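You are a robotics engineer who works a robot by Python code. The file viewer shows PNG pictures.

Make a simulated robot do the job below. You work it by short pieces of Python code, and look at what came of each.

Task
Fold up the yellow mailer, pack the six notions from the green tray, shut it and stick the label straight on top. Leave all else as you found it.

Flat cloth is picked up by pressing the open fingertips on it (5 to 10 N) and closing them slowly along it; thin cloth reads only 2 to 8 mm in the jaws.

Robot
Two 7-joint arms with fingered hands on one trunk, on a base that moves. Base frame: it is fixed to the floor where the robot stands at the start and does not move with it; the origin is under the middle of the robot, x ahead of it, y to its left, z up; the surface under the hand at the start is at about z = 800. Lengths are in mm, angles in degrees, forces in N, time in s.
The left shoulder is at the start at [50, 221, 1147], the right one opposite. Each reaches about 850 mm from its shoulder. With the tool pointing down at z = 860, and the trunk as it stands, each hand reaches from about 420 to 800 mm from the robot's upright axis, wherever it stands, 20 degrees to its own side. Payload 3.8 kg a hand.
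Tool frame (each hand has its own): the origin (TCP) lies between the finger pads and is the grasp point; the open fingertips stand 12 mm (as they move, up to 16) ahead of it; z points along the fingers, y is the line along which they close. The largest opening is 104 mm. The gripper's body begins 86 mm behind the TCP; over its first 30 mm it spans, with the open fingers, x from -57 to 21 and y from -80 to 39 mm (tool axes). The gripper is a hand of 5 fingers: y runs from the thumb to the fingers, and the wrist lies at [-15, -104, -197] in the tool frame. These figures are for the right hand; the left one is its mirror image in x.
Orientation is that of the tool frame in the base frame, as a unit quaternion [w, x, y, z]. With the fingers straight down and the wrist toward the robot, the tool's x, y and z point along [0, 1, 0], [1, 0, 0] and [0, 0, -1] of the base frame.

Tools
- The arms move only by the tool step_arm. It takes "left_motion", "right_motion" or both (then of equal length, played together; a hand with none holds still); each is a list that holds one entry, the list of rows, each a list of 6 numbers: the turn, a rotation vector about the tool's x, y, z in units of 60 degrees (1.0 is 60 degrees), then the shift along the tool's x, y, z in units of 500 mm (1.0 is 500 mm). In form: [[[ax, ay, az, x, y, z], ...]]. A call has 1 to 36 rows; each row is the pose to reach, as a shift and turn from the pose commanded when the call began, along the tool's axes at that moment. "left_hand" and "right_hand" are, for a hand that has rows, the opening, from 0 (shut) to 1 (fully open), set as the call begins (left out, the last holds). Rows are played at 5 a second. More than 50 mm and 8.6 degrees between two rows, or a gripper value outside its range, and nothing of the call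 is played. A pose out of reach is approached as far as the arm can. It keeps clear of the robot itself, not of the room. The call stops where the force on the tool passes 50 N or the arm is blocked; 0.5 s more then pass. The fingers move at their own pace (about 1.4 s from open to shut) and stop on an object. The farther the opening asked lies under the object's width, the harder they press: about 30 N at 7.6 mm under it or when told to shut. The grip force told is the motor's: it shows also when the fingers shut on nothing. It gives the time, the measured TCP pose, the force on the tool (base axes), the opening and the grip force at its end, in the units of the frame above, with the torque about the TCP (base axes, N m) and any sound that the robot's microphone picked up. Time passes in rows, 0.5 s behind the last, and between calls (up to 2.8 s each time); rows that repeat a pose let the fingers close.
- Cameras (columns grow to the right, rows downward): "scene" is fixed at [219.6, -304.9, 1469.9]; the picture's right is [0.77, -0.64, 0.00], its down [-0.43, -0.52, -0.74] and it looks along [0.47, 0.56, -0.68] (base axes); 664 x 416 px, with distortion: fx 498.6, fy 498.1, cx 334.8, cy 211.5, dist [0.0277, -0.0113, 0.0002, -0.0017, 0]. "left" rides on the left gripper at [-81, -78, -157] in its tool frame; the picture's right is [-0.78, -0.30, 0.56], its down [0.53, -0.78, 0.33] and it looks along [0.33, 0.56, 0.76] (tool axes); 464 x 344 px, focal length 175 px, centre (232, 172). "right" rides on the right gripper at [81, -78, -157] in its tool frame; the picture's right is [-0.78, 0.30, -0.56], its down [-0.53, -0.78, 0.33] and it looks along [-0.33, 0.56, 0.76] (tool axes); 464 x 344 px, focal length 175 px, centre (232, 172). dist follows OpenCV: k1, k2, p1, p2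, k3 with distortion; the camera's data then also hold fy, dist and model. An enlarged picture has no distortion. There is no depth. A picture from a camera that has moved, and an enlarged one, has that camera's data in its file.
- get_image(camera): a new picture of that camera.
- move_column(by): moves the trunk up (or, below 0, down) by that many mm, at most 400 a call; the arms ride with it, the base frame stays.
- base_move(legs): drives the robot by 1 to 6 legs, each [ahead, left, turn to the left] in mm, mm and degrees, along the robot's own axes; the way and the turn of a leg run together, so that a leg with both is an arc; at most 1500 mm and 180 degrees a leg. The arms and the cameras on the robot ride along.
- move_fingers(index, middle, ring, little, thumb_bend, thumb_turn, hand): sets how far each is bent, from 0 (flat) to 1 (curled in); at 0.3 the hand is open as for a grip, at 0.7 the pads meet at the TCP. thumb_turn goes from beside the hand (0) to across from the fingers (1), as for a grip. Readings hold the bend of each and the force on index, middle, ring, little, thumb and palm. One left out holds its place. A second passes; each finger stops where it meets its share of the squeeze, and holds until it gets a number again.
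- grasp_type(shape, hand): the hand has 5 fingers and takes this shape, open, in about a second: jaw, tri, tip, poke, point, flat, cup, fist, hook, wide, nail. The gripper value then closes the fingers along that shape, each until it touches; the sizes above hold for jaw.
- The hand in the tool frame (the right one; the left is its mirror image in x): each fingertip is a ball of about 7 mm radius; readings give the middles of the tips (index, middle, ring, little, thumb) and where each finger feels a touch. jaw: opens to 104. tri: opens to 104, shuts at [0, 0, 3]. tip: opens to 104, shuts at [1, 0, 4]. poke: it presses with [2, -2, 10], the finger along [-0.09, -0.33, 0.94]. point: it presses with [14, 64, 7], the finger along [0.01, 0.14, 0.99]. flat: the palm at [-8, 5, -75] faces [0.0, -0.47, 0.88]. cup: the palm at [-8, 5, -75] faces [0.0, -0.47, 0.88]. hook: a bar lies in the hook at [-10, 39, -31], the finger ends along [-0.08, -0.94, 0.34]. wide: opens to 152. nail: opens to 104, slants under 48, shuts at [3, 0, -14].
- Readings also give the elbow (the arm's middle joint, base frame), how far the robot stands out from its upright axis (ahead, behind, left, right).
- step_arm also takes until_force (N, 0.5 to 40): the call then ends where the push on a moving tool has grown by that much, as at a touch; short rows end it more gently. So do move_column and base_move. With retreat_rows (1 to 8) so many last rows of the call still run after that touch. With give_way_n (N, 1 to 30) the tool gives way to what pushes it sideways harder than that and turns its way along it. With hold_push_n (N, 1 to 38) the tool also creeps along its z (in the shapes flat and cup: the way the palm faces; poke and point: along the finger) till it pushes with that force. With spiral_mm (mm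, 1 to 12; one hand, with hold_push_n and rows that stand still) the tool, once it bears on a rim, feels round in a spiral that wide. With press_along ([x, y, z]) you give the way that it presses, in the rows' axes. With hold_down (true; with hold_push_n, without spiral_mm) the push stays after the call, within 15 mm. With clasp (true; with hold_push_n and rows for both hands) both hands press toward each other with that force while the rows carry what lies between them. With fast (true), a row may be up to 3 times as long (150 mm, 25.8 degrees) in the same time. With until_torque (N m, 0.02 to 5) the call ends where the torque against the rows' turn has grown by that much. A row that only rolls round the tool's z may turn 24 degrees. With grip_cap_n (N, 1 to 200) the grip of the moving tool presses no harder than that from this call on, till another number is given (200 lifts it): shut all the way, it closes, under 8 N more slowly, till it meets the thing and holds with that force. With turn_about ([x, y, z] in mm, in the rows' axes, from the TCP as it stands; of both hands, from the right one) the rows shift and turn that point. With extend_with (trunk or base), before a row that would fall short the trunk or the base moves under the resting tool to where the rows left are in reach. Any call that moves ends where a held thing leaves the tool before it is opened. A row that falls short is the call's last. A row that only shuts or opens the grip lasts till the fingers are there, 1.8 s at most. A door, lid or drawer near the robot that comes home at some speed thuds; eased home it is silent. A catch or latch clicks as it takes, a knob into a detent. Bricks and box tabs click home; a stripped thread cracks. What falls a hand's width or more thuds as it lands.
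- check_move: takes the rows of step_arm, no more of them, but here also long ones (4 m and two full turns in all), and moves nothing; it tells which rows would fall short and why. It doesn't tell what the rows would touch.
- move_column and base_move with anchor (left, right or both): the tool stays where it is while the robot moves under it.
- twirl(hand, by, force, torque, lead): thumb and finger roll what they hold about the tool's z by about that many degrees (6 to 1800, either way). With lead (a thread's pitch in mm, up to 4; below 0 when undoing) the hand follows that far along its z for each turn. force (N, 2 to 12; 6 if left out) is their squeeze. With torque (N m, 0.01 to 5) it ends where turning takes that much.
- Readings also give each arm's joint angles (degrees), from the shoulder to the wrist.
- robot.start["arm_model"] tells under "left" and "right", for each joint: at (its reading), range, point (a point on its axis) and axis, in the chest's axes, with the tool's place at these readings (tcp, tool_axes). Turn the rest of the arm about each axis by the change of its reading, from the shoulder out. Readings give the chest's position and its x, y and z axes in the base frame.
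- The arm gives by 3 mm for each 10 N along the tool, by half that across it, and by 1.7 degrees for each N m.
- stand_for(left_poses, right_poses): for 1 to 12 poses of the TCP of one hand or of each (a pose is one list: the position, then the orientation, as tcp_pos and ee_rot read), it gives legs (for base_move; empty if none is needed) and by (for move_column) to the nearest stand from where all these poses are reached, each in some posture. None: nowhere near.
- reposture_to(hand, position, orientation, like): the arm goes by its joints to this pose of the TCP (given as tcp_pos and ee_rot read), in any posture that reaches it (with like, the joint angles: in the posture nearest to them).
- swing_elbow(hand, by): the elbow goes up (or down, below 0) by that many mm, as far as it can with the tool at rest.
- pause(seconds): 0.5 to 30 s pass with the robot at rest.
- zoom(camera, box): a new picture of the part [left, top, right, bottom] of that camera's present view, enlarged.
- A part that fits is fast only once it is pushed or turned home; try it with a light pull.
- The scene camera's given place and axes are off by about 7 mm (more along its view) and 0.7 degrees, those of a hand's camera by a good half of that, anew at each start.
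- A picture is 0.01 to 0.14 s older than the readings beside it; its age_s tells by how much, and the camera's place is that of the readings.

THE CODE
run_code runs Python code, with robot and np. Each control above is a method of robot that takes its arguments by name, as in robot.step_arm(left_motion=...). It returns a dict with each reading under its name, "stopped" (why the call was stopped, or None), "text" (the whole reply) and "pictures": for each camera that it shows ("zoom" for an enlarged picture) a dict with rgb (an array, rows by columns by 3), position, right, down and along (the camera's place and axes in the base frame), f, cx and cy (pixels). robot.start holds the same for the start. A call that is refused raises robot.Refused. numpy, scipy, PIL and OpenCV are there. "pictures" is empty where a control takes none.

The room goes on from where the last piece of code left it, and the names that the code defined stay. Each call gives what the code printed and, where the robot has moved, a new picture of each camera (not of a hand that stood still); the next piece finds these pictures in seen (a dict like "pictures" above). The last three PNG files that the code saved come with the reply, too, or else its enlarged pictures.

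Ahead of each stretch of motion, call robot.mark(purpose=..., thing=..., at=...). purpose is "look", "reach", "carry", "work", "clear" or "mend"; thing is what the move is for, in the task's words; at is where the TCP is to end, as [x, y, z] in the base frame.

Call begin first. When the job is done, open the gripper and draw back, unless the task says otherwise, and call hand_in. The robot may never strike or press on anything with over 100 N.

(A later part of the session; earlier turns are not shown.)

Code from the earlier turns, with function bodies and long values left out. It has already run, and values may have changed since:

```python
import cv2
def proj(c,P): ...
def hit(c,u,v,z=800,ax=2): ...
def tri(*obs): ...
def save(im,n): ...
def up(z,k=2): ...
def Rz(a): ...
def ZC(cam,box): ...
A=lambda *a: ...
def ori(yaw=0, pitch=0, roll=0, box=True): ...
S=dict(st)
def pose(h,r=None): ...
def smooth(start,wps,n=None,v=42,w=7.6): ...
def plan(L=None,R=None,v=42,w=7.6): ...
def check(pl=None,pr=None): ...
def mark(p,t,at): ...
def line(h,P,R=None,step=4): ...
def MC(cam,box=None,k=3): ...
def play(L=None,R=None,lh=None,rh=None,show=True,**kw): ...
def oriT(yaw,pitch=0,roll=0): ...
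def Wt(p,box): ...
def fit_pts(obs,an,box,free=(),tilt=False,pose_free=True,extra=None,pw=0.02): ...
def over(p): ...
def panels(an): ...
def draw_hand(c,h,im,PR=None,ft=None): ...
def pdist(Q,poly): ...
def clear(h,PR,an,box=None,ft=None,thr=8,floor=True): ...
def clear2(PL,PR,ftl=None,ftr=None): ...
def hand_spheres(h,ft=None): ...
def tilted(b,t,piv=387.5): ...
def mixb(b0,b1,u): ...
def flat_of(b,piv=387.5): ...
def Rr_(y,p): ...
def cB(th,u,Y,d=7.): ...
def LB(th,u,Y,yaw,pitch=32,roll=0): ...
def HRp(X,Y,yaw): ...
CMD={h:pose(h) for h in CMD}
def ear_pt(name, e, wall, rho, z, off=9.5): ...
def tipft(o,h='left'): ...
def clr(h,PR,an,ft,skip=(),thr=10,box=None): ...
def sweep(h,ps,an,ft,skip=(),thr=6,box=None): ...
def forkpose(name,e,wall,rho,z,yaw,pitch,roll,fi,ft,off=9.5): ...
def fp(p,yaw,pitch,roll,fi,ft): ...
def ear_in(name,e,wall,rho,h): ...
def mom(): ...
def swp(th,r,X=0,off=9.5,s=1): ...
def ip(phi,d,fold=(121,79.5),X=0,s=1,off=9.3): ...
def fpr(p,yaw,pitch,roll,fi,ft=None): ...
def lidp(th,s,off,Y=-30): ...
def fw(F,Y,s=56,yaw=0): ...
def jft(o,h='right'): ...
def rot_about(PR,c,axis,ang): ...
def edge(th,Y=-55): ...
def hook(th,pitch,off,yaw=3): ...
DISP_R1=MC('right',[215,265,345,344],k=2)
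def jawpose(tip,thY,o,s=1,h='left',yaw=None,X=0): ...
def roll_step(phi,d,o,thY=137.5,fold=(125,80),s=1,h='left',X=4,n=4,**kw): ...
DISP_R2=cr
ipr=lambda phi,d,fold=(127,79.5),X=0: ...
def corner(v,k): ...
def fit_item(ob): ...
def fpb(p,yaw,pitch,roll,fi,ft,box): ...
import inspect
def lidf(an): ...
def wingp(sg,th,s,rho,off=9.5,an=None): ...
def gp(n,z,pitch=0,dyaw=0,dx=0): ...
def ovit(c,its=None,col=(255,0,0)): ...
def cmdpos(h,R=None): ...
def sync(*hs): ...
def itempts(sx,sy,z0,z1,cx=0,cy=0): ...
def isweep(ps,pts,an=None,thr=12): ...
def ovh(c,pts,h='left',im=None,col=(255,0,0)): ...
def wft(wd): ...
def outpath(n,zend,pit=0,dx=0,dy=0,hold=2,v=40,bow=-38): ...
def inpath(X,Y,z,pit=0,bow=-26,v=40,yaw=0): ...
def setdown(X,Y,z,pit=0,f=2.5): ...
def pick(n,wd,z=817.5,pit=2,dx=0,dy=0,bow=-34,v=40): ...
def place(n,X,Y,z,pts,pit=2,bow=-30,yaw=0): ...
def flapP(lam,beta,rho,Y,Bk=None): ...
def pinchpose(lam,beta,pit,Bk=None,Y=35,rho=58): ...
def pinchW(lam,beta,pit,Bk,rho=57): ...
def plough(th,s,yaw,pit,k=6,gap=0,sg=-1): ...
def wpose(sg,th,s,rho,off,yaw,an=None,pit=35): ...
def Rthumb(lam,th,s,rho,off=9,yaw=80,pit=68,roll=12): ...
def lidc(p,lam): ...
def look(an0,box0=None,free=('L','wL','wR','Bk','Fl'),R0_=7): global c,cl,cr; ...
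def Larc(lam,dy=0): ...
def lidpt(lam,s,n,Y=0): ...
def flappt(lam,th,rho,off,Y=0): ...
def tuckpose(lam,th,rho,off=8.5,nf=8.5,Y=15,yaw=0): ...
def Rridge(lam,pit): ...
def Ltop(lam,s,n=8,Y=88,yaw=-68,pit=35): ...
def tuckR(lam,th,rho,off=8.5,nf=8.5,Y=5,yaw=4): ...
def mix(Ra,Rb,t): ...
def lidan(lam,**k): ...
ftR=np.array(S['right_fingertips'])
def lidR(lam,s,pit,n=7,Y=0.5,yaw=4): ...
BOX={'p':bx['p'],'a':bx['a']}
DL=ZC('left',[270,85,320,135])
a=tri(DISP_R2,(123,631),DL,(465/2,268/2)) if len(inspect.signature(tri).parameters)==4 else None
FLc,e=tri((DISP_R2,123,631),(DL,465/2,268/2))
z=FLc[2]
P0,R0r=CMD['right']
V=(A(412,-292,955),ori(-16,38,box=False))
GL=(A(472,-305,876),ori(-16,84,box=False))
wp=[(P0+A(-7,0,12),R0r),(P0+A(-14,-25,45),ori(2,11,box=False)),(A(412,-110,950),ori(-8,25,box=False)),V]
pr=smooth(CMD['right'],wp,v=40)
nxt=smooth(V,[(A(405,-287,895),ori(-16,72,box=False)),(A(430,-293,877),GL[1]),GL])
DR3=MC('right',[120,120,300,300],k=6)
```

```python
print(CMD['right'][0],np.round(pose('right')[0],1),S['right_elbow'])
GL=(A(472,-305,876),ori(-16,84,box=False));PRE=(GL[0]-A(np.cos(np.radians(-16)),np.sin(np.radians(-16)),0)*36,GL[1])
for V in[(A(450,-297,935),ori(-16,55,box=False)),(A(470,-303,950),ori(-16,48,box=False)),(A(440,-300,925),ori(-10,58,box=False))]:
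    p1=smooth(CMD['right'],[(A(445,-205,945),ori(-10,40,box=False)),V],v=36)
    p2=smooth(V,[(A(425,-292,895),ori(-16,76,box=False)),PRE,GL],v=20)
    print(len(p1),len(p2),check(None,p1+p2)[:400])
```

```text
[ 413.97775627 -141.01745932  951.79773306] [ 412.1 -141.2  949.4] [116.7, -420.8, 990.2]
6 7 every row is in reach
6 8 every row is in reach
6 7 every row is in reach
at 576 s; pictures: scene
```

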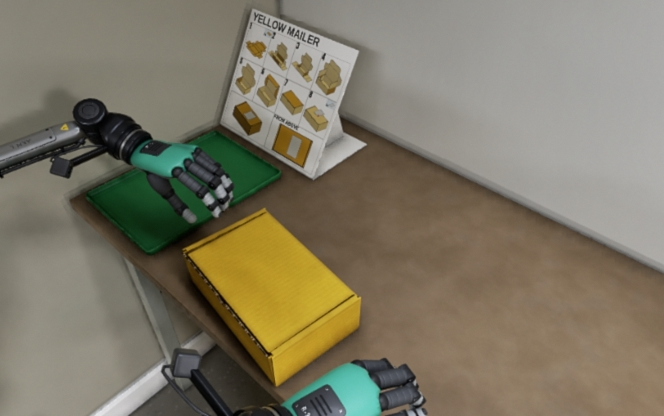

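```python
V=(A(450,-299,935),ori(-16,55,box=False))
p1=smooth(CMD['right'],[(A(445,-205,945),ori(-10,40,box=False)),V],v=32)
mark('reach','label',GL[0])
r=play(R=p1+[p1[-1]],rh=0.38);sync('right')
DR3=MC('right',[120,130,290,300],k=6);save(DR3['rgb'],'r.png')
DL2=ZC('left',[255,85,315,135]);save(up(DL2,2),'l.png')
```

```text
t 577.4 stopped: None
  right box [-18.6, -449.8, 133.3] F [0.5, -0.4, 0.4] w 41.1 ff [0.0, 0.0, 0.1, 0.0, 0.0, 0.0] q [13, 82, -43, 134, -42, -74, 112]
  sync right [-0.4 -0.4  0.9] res 0.7
at 577 s; pictures: scene, right, r.png, l.png
```

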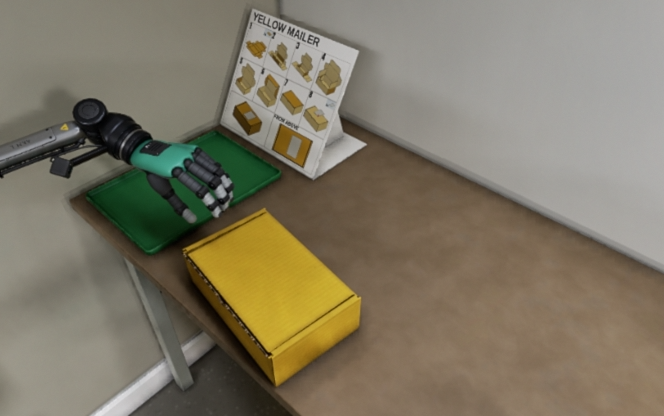

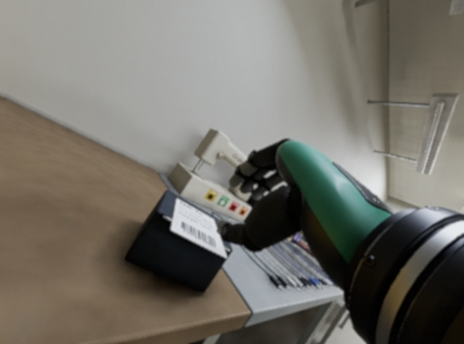

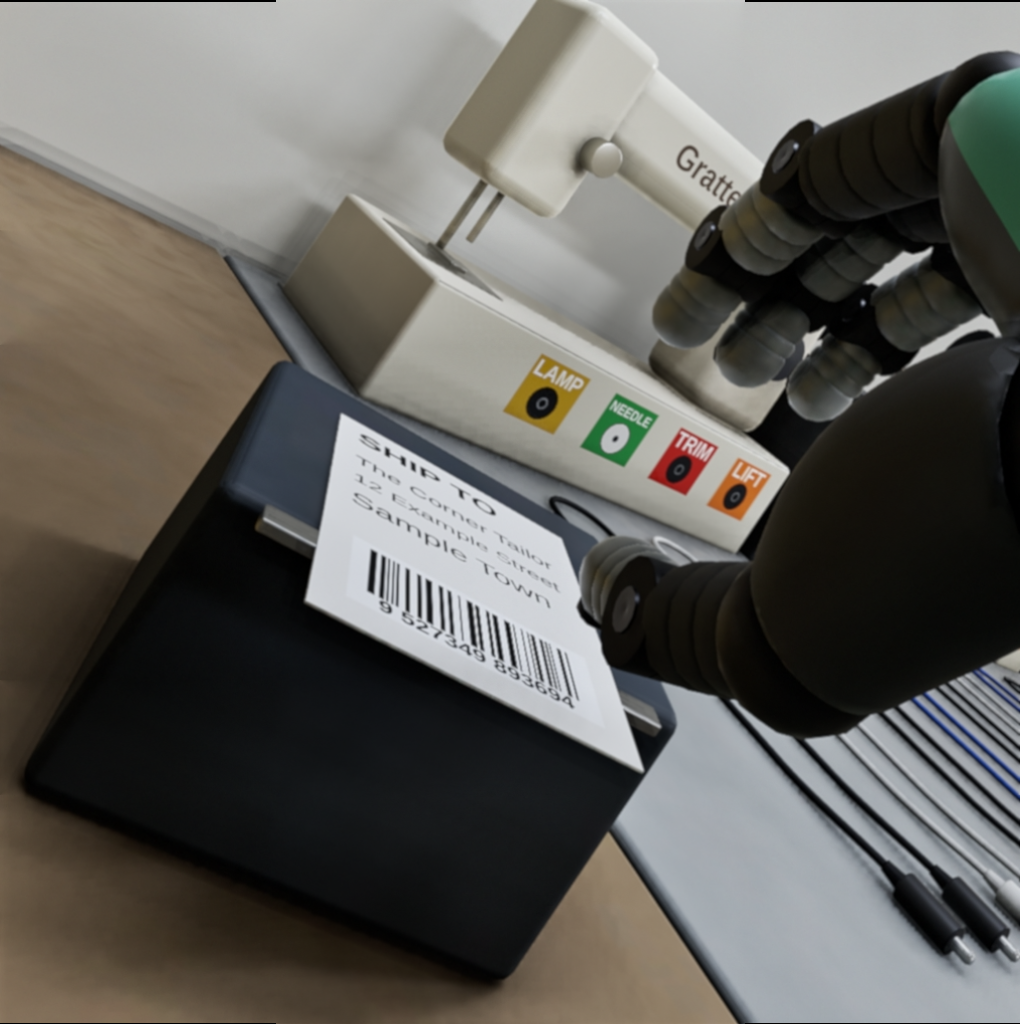

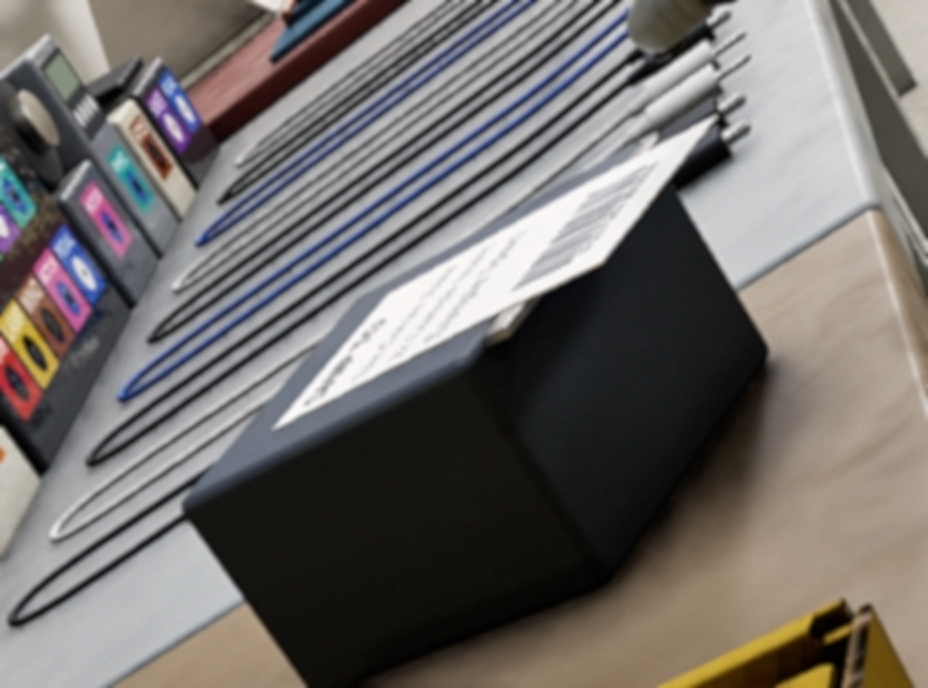

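```python
import inspect
print(BOX)
print(pose('right'),pose('left'))
save(DR3['rgb'],'a.png'); save(DL2['rgb'],'b.png')
```

```text
{'p': array([478.86927154, 148.5008308 , 801.7       ]), 'a': np.float64(-1.4170024446516534)}
(array([ 449.2, -300.7,  935. ]), array([[ 0.27631539,  0.54892323,  0.78888091],
       [ 0.9610506 , -0.15301994, -0.23014484],
       [-0.00561734,  0.82174703, -0.56982476]])) (array([444. , 267.1, 942.2]), array([[ 0.92203544,  0.31671101,  0.22258658],
       [ 0.38710013, -0.75737574, -0.5258664 ],
       [ 0.002034  ,  0.57103075, -0.82092615]]))
at 577 s; pictures: a.png, b.png
```

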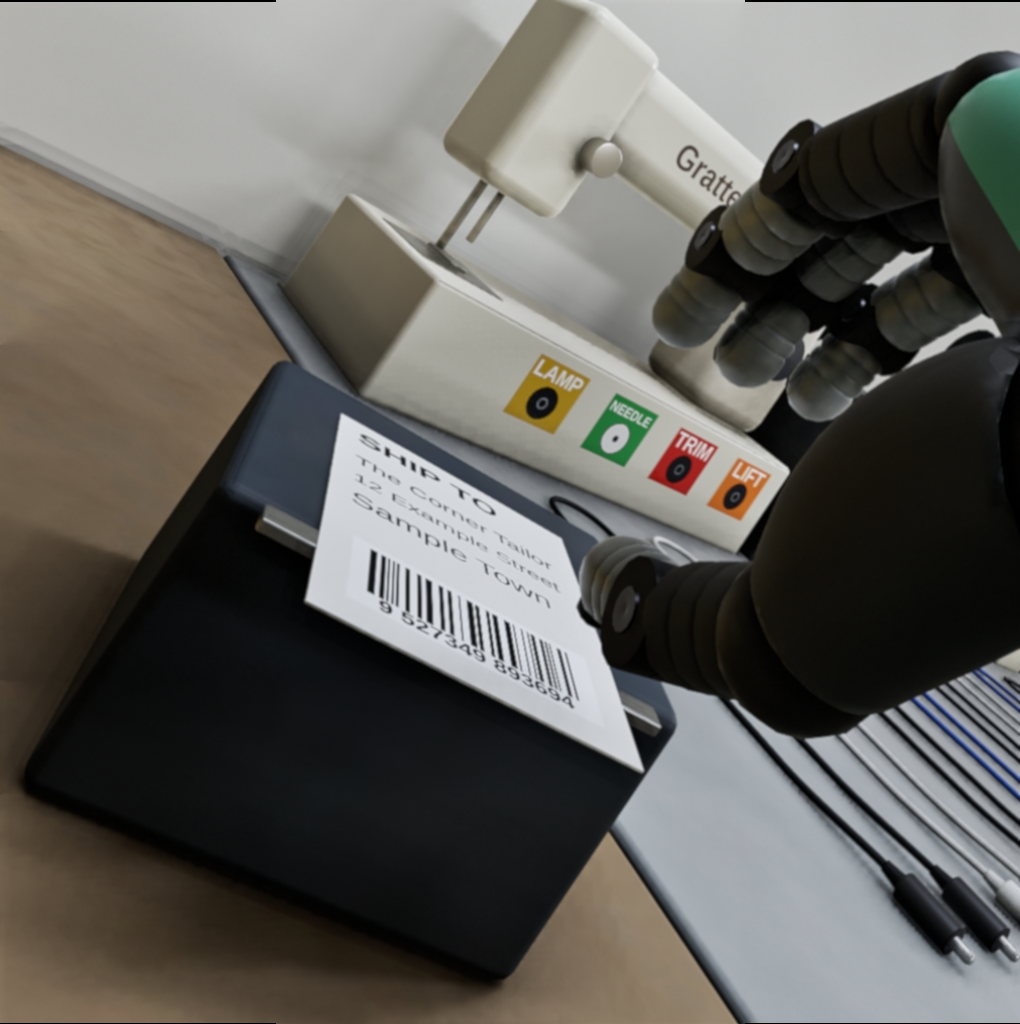

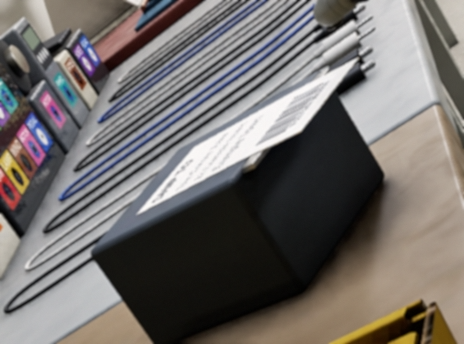

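```python
LC={}
for n,(a,b) in dict(FL=((306,601),(605,266)),FR=((643,771),(714,119)),BL=((342,414),(276,427)),BR=((562,538),(390,290))).items():
    p,e=tri((DR3,*a),(DL2,b[0]/2-0.25,b[1]/2-0.25));LC[n]=p;print(n,np.round(p,1),e, np.round(hit(DR3,*a,z=876),1))
print('w',np.linalg.norm(LC['FL']-LC['FR']),np.linalg.norm(LC['BL']-LC['BR']),'l',np.linalg.norm(LC['FL']-LC['BL']),np.linalg.norm(LC['FR']-LC['BR']))
for z in (872,874,876,878,880):
    P=[hit(DR3,*a,z=z) for a in ((306,601),(643,771),(342,414),(562,538))]
    print(z,np.round(P,1).tolist(),round(np.linalg.norm(P[0]-P[1]),1),round(np.linalg.norm(P[0]-P[2]),1), 'plate',np.round(hit(DR3,256,530,z=z-1),1),np.round(hit(DR3,655,737,z=z-1),1))
cs=MC('scene',[0,0,664,416],k=2);save(cs['rgb'],'s.png')
cl=MC('left',[0,0,464,344],k=3);save(cl['rgb'],'l.png')
```

```text
FL [ 472.8 -266.6  874.9] [0.1, 0.1] [ 470.9 -265.5  876. ]
FR [ 450.1 -341.1  874.6] [0.6, 0.6] [ 446.5 -337.2  876. ]
BL [ 579.3 -302.1  877. ] [0.3, 0.3] [ 581.4 -303.1  876. ]
BR [ 555.4 -374.5  877.3] [0.6, 0.6] [ 557.4 -376.1  876. ]
w 77.8960904553308 76.18570323321364 l 112.24105997296479 110.53290395973866
872 [[478.8, -270.0, 872.0], [453.3, -345.1, 872.0], [594.5, -309.3, 872.0], [569.4, -385.8, 872.0]] 79.3 122.2 plate [ 502.6 -264.5  871. ] [ 469.6 -361.   871. ]
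874 [[474.9, -267.7, 874.0], [449.9, -341.1, 874.0], [587.9, -306.2, 874.0], [563.4, -381.0, 874.0]] 77.5 119.5 plate [ 498.1 -262.4  873. ] [ 465.9 -356.8  873. ]
876 [[470.9, -265.5, 876.0], [446.5, -337.2, 876.0], [581.4, -303.1, 876.0], [557.4, -376.1, 876.0]] 75.7 116.7 plate [ 493.7 -260.3  875. ] [ 462.2 -352.5  875. ]
878 [[466.9, -263.3, 878.0], [443.2, -333.3, 878.0], [574.8, -300.0, 878.0], [551.4, -371.3, 878.0]] 73.9 113.9 plate [ 489.3 -258.2  877. ] [ 458.5 -348.3  877. ]
880 [[463.0, -261.1, 880.0], [439.8, -329.3, 880.0], [568.2, -296.9, 880.0], [545.4, -366.4, 880.0]] 72.1 111.1 plate [ 484.8 -256.2  879. ] [ 454.8 -344.1  879. ]
at 577 s; pictures: s.png, l.png
```

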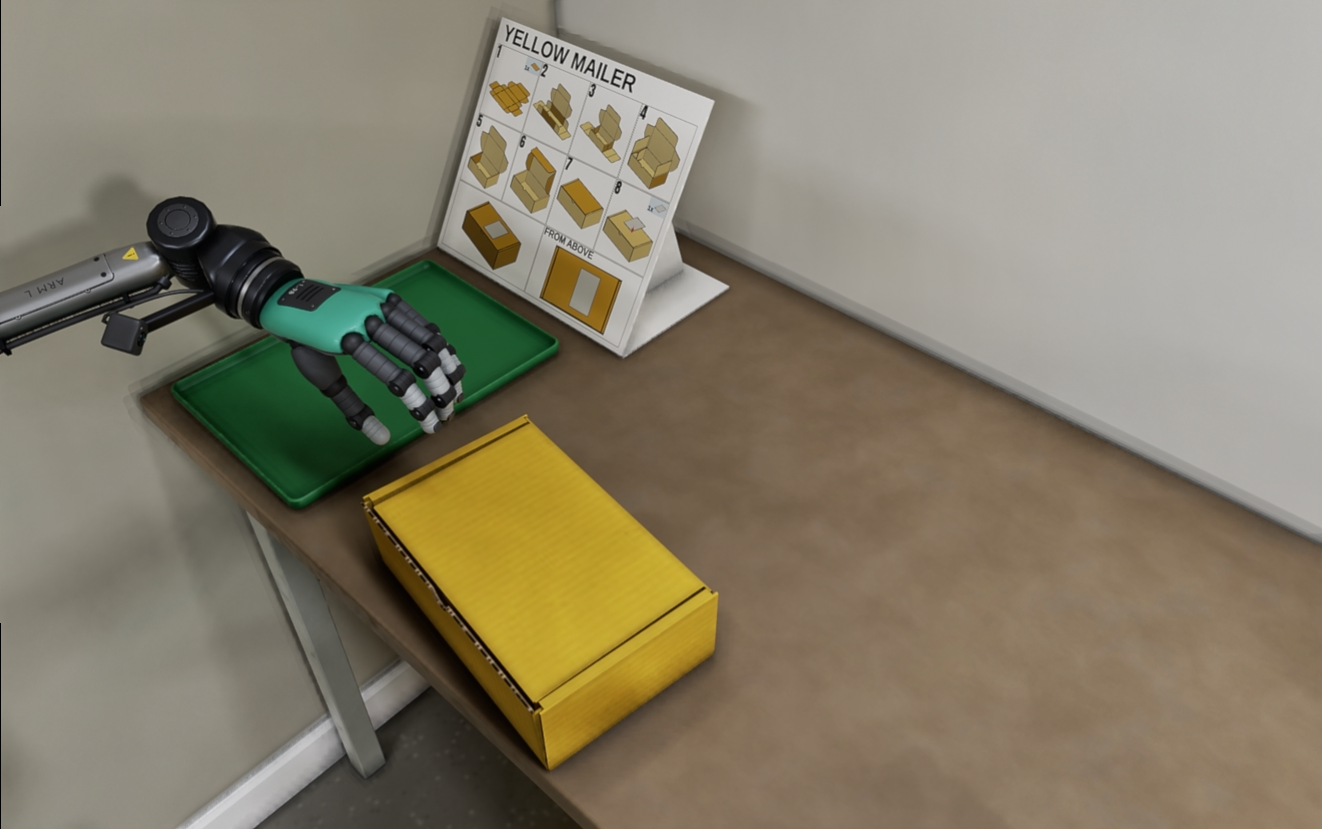

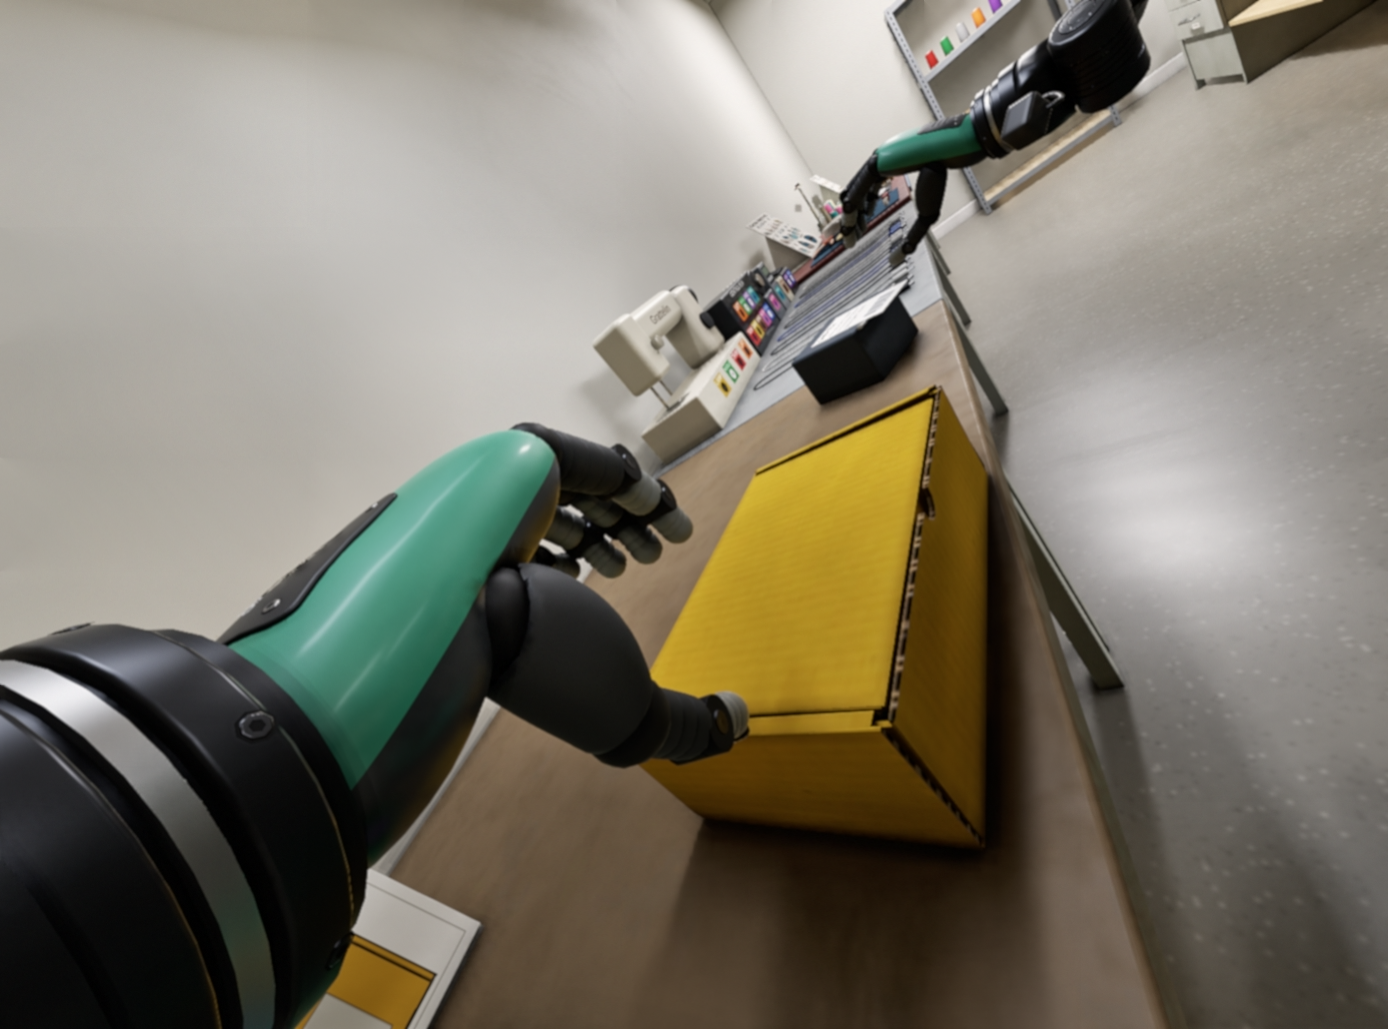

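```python
print({k:v for k,v in S.items() if k.startswith('right') and ('tip' in k or 'width' in k)})
E=A(459.7,-302.5,875.5);yl=-18.6;dl=Rz(yl)@A(1,0,0);ll=Rz(yl)@A(0,1,0)
def LB(p): return np.round(Rz(-yl)@(np.array(p)-E),1)
zz=ZC('left',[268,76,316,124]);save(up(zz,2),'a.png')
z2=ZC('right',[130,150,300,300]);save(up(z2,2),'b.png')
print('plate FL',[ (LB(p),e) for p,e in [tri((DR3,256,530),(DL2,246,170))]])
print('disp top FL',[ (LB(p),e) for p,e in [tri((DR3,224,490),(DL2,238,181))]])
print('disp bot FL',[ (LB(p),e) for p,e in [tri((DR3,25,785),(DL2,304,290))]])
print('disp bot FR',[ (LB(p),e) for p,e in [tri((DR3,503,980),(DL2,384,179))]])
for n in LC: print(n,LB(LC[n]))
```

```text
{'right_gripper_width': 41.1, 'right_fingertips': [[6.0, 27.0, 3.6], [-11.3, 27.1, 4.1], [-28.3, 27.8, 0.3], [-41.6, 28.8, -12.6], [0.0, -26.9, 2.9]]}
plate FL [(array([30. , 49.6, -3.1]), [1.9, 1.9])]
disp top FL [(array([31.2, 59.3, -1.6]), [0.2, 0.2])]
disp bot FL [(array([ 33.1,  58.8, -72.7]), [1.0, 1.0])]
disp bot FR [(array([ 35.8, -58.9, -74.9]), [0.6, 0.6])]
FL [ 1.  38.2 -0.6]
FR [  3.2 -39.7  -0.9]
BL [113.2  38.5   1.5]
BR [113.7 -37.7   1.8]
at 577 s; pictures: a.png, b.png
```

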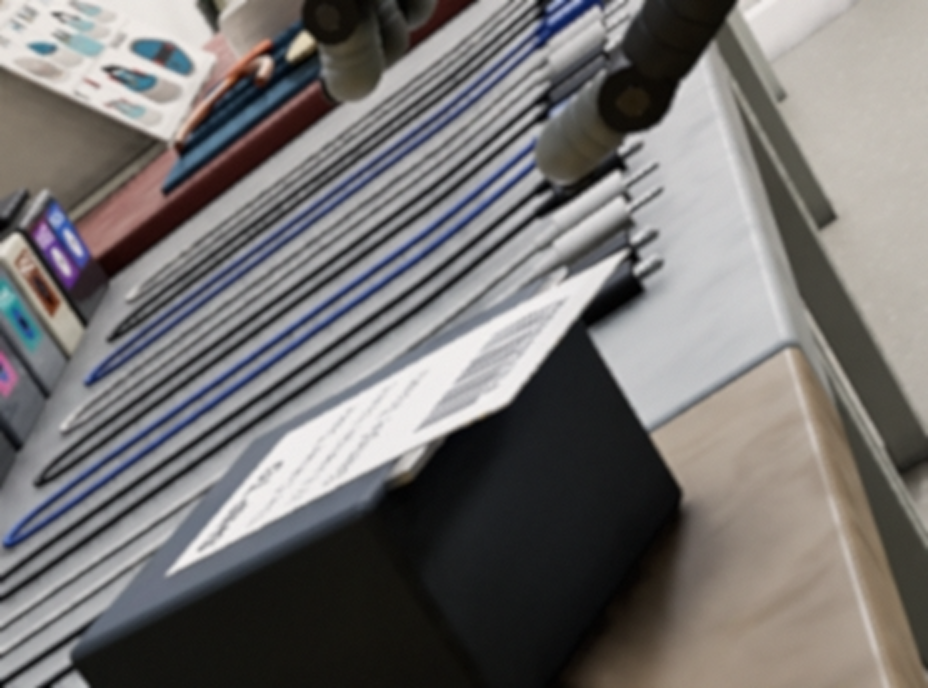

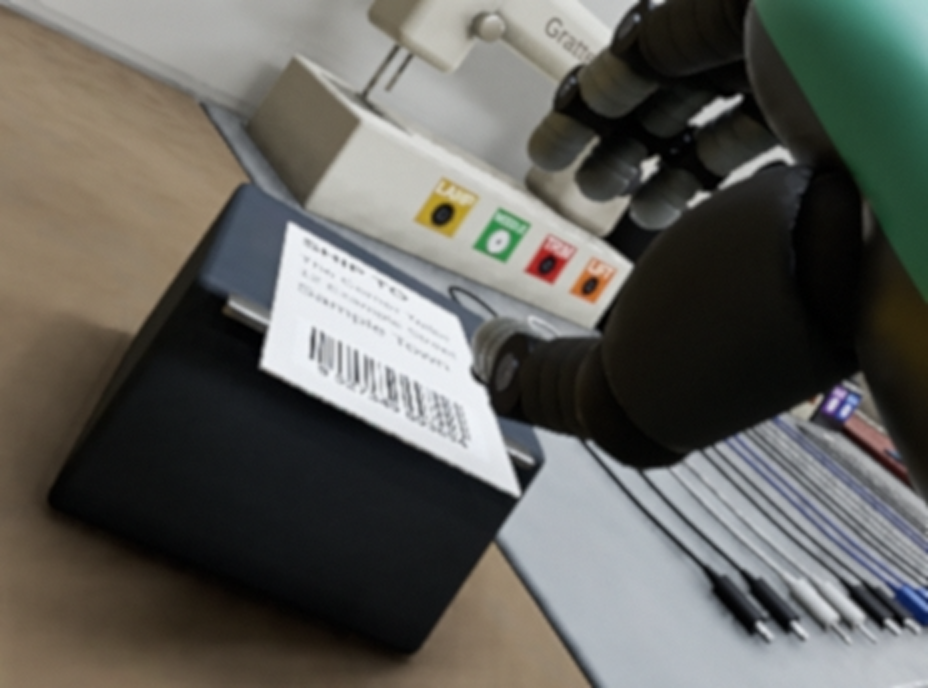

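```python
def LP(a,z,l=0): p=E+dl*a+ll*l; return A(p[0],p[1],z)
GL=(LP(10,875.5),ori(yl,84,box=False))
wps=[(LP(-19,905),ori(-17.5,72,box=False)),(LP(-13,880),ori(yl,83,box=False)),GL]
_,pr=plan(R=wps,v=16,w=6)
print(len(pr));print(check(pr=pr))
ft=np.array(S['right_fingertips'])
for P,R in pr: print(LB(P),'thumb',LB(P+R@ft[4]),'idx',LB(P+R@ft[0]),'wr-sh',round(np.linalg.norm(P+R@A(-15,-104,-197)-A(-2,-207,1147))))
```

```text
7
every row is in reach
[-14.6  -0.2  53.4] thumb [-25.9  -0.6  28.8] idx [ 2.   6.5 74.8] wr-sh 312
[-17.6  -0.1  44.1] thumb [-26.6  -0.4  18.5] idx [-3.   6.4 66.9] wr-sh 331
[-18.9  -0.   32.8] thumb [-25.2  -0.1   6.5] idx [-6.6  6.3 57. ] wr-sh 356
[-17.9  -0.   18.4] thumb [-21.4  -0.1  -8.5] idx [-8.1  6.1 43.8] wr-sh 389
[-13.7   0.    5.3] thumb [-14.5  -0.  -21.7] idx [-6.5  6.  31.6] wr-sh 423
[-4.1  0.   1.3] thumb [ -4.3   0.  -25.8] idx [ 2.5  6.  27.7] wr-sh 437
[10. -0.  0.] thumb [ 10.1   0.  -27.1] idx [16.4  6.  26.5] wr-sh 448
at 577 s; pictures: scene
```

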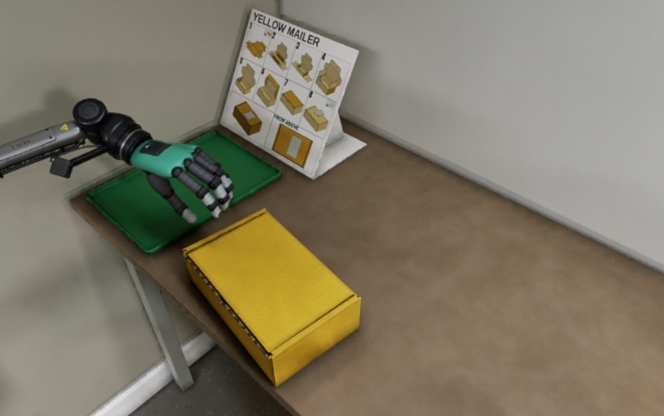

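```python
mark('reach','label',GL[0])
r=play(R=pr,rh=0.27);sync('right')
zz=ZC('left',[276,80,316,110]);save(up(zz,2),'a.png')
z2=ZC('right',[150,130,310,250]);save(up(z2,2),'b.png')
print(LB(S['right_tcp_pos']),S['right_fingertips'])
```

```text
t 579.4 stopped: None
  right box [2.1, -455.8, 74.5] F [0.0, -0.1, -0.1] w 27.2 ff [0.0, 0.1, 0.0, 0.0, 0.1, 0.1] q [15, 56, -52, 99, -88, -84, 128]
  sync right [-0.   0.4 -0. ] res 0.8
[11.  -1.3  0.7] [[6.0, 20.9, 3.5], [-11.4, 20.7, 4.5], [-28.5, 21.8, 1.5], [-42.3, 24.3, -12.3], [0.1, -21.8, 2.9]]
at 579 s; pictures: scene, right, a.png, b.png
```

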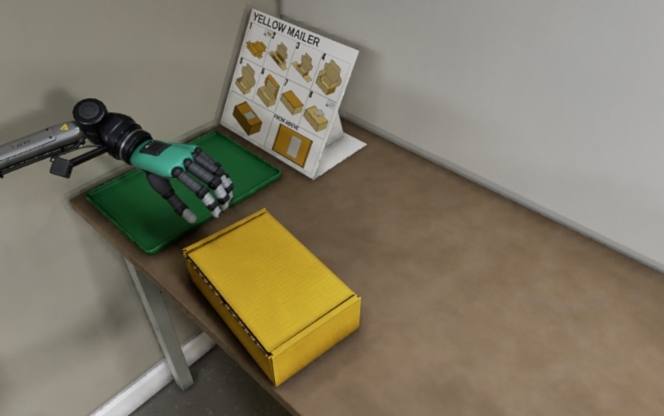

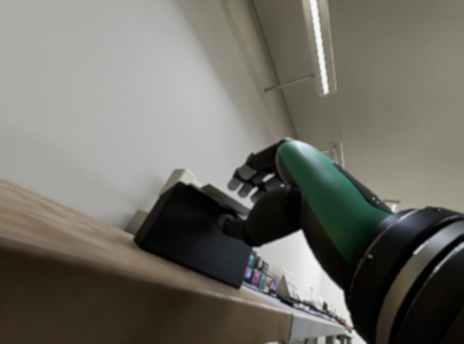

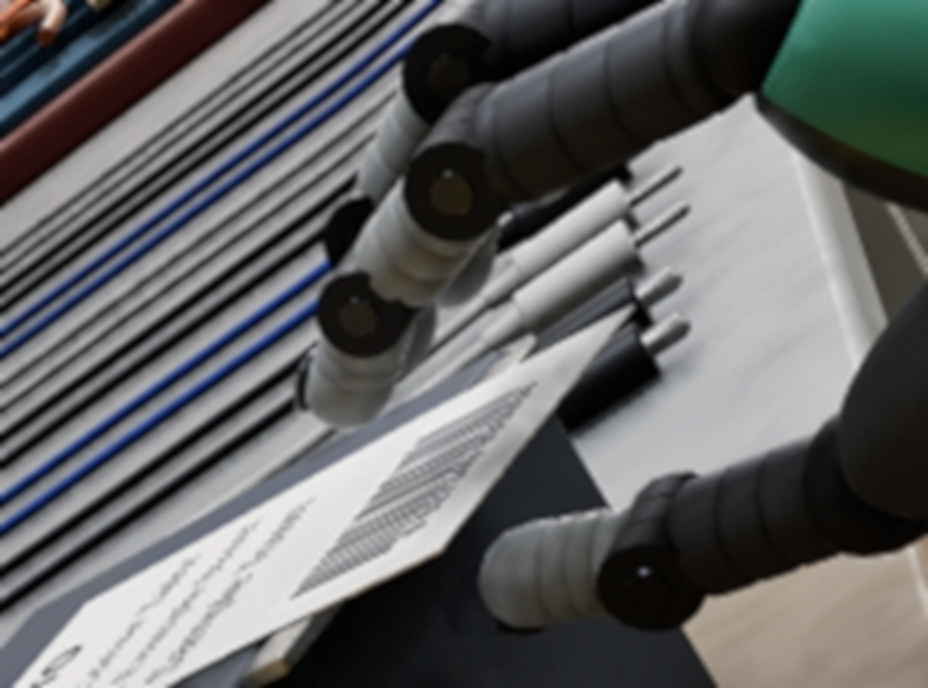

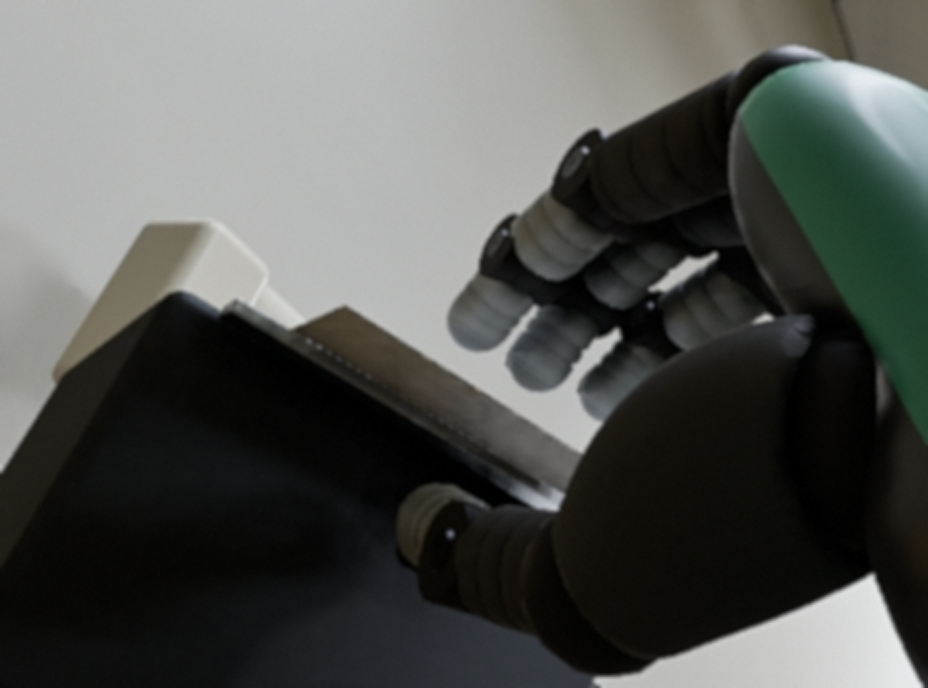

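```python
p,e=tri((z2,345/2-.25,306/2-.25),(zz,443/2-.25,551/2-.25));print(LB(p),e)
P,R=pose('right');print('tool',np.round(R.T@(p-P),1))
p2,e=tri((z2,235/2-.25,300/2-.25),(zz,275/2-.25,668/2-.25));print('plate',LB(p2),e)
ft=np.array(S['right_fingertips'])
for c_,n in((zz,'a.png'),(z2,'b.png')):
    im=up(c_,2).copy()
    for t in ft:
        uv=proj(c_,P+R@t)*2+.5;cv2.circle(im,tuple(int(a) for a in uv),5,(255,0,0),-1)
    Q=[LP(0,875.5,38),LP(0,875.5,-38),LP(116,875.5,-38),LP(116,875.5,38)]
    cv2.polylines(im,[(proj(c_,np.array(Q))*2+.5).astype(np.int32)],True,(0,255,0),1)
    save(im,n)
```

```text
[ 0.5 38.3  0.7] [0.3, 0.3]
tool [ 39.5  -0.8 -10.5]
plate [25.9 50.7  0.2] [0.6, 0.6]
at 579 s; pictures: a.png, b.png
```

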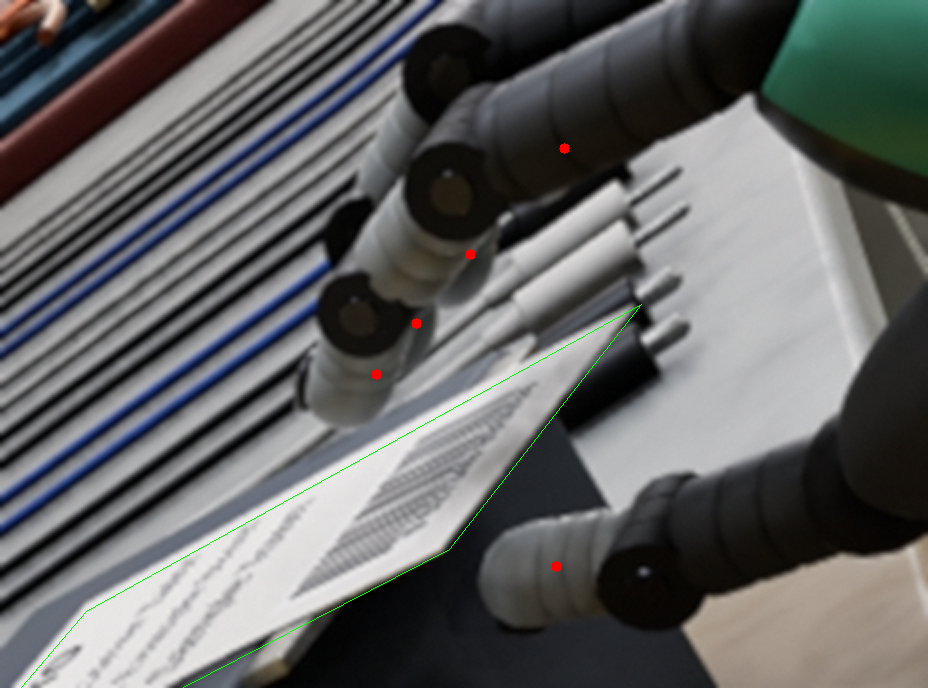

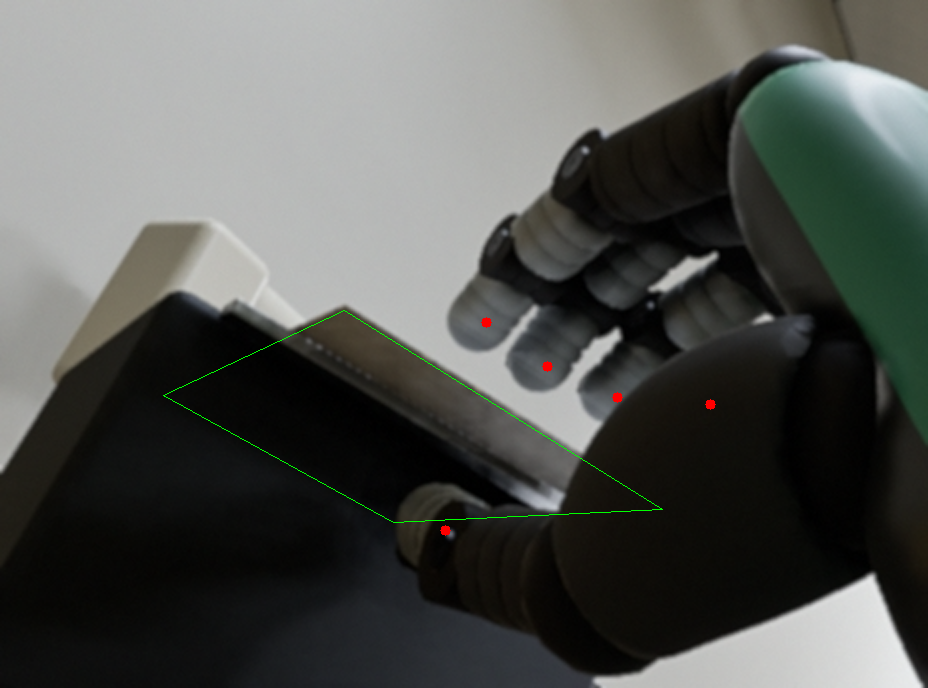

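```python
mark('reach','label',GL[0])
r=play(R=[CMD['right']],rh=0.0,grip_cap_n=15)
print(S['right_fingertips'],S['right_gripper_width'],S.get('right_grip_force'))
zz=ZC('left',[276,80,316,110]);save(up(zz,2),'a.png')
z2=ZC('right',[150,130,310,250]);save(up(z2,2),'b.png')
```

```text
t 580.9 stopped: None
  right box [1.9, -455.7, 74.6] F [-0.5, 0.9, 1.0] w 0.1 ff [1.2, 2.2, 1.1, 0.0, 2.7, 0.1] q [15, 56, -52, 99, -88, -84, 128]
[[5.9, 6.0, 4.6], [-10.8, 6.5, 4.2], [-28.1, 5.2, 0.2], [-43.1, 3.7, -11.8], [0.3, -7.0, 3.5]] 0.1 None
at 581 s; pictures: scene, right, a.png, b.png
```

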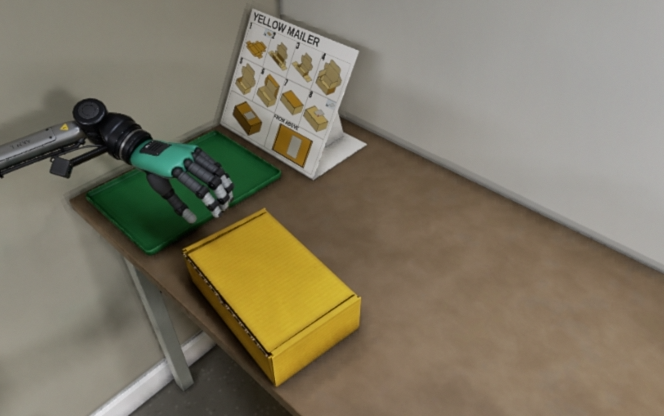

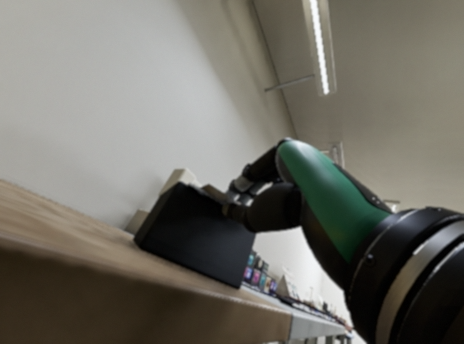

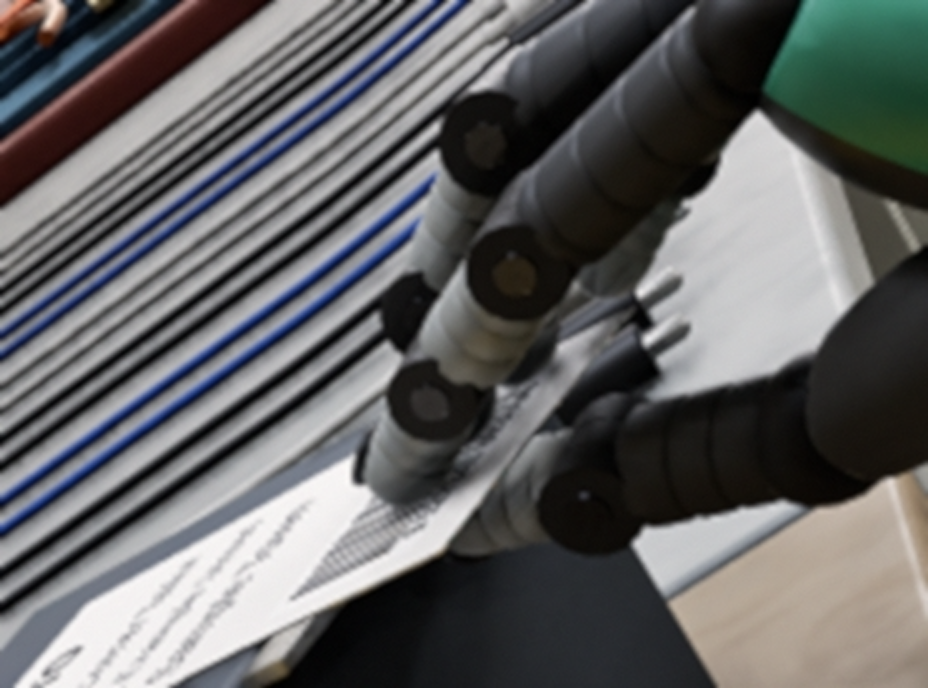

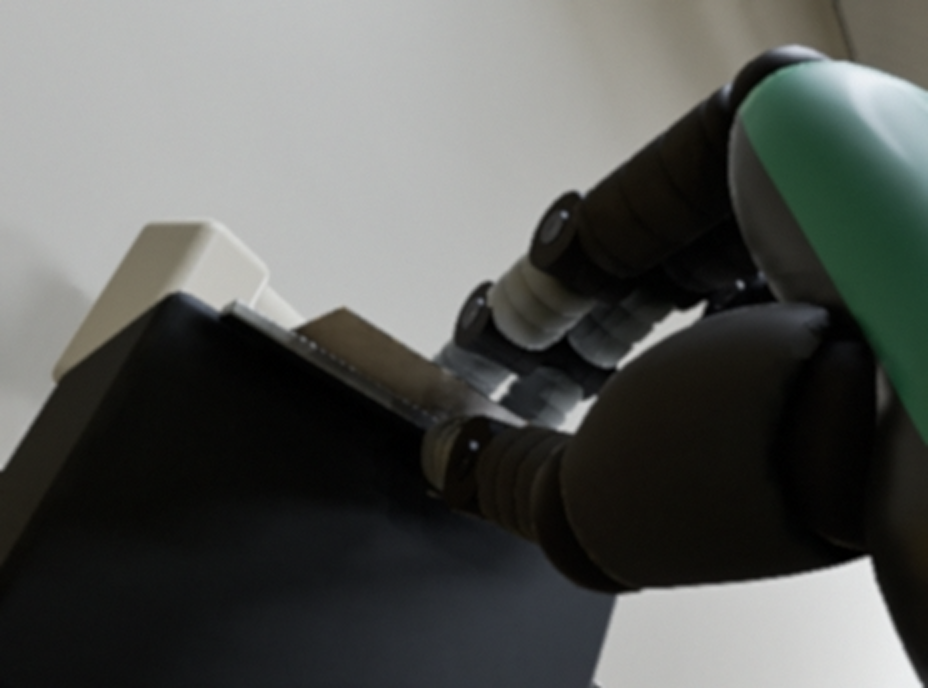

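```python
T=(LP(10-26,875.5+9),GL[1]);mark('work','label',T[0])
r=play(R=line('right',T[0],step=4),until_force=7);sync('right')
print(S['right_fingertips'],S['right_gripper_width'])
zz=ZC('left',[268,72,324,114]);save(up(zz,2),'a.png')
z2=ZC('right',[150,130,310,250]);save(up(z2,2),'b.png')
```

```text
t 581.9 stopped: stopped in row 3 (right hand): the force on the tool changed by as much as was asked; the commanded pose now lies on the row's line, as far along as the tool got
  right box [0.2, -454.5, 74.9] F [-0.8, 0.6, 1.4] w 0.1 ff [8.0, 5.0, 2.6, 0.0, 14.0, 0.0] q [14, 56, -52, 100, -88, -84, 128]
   right off last row by [23.7 -8.1 -8.1] 0.3
  sync right [ 0.2  0.3 -0.5] res 0.9
[[6.4, 5.8, 3.0], [-11.9, 5.2, 4.4], [-28.3, 3.3, 0.9], [-41.6, 2.1, -11.6], [0.4, -5.2, 2.9]] 0.1
at 582 s; pictures: scene, a.png, b.png
```

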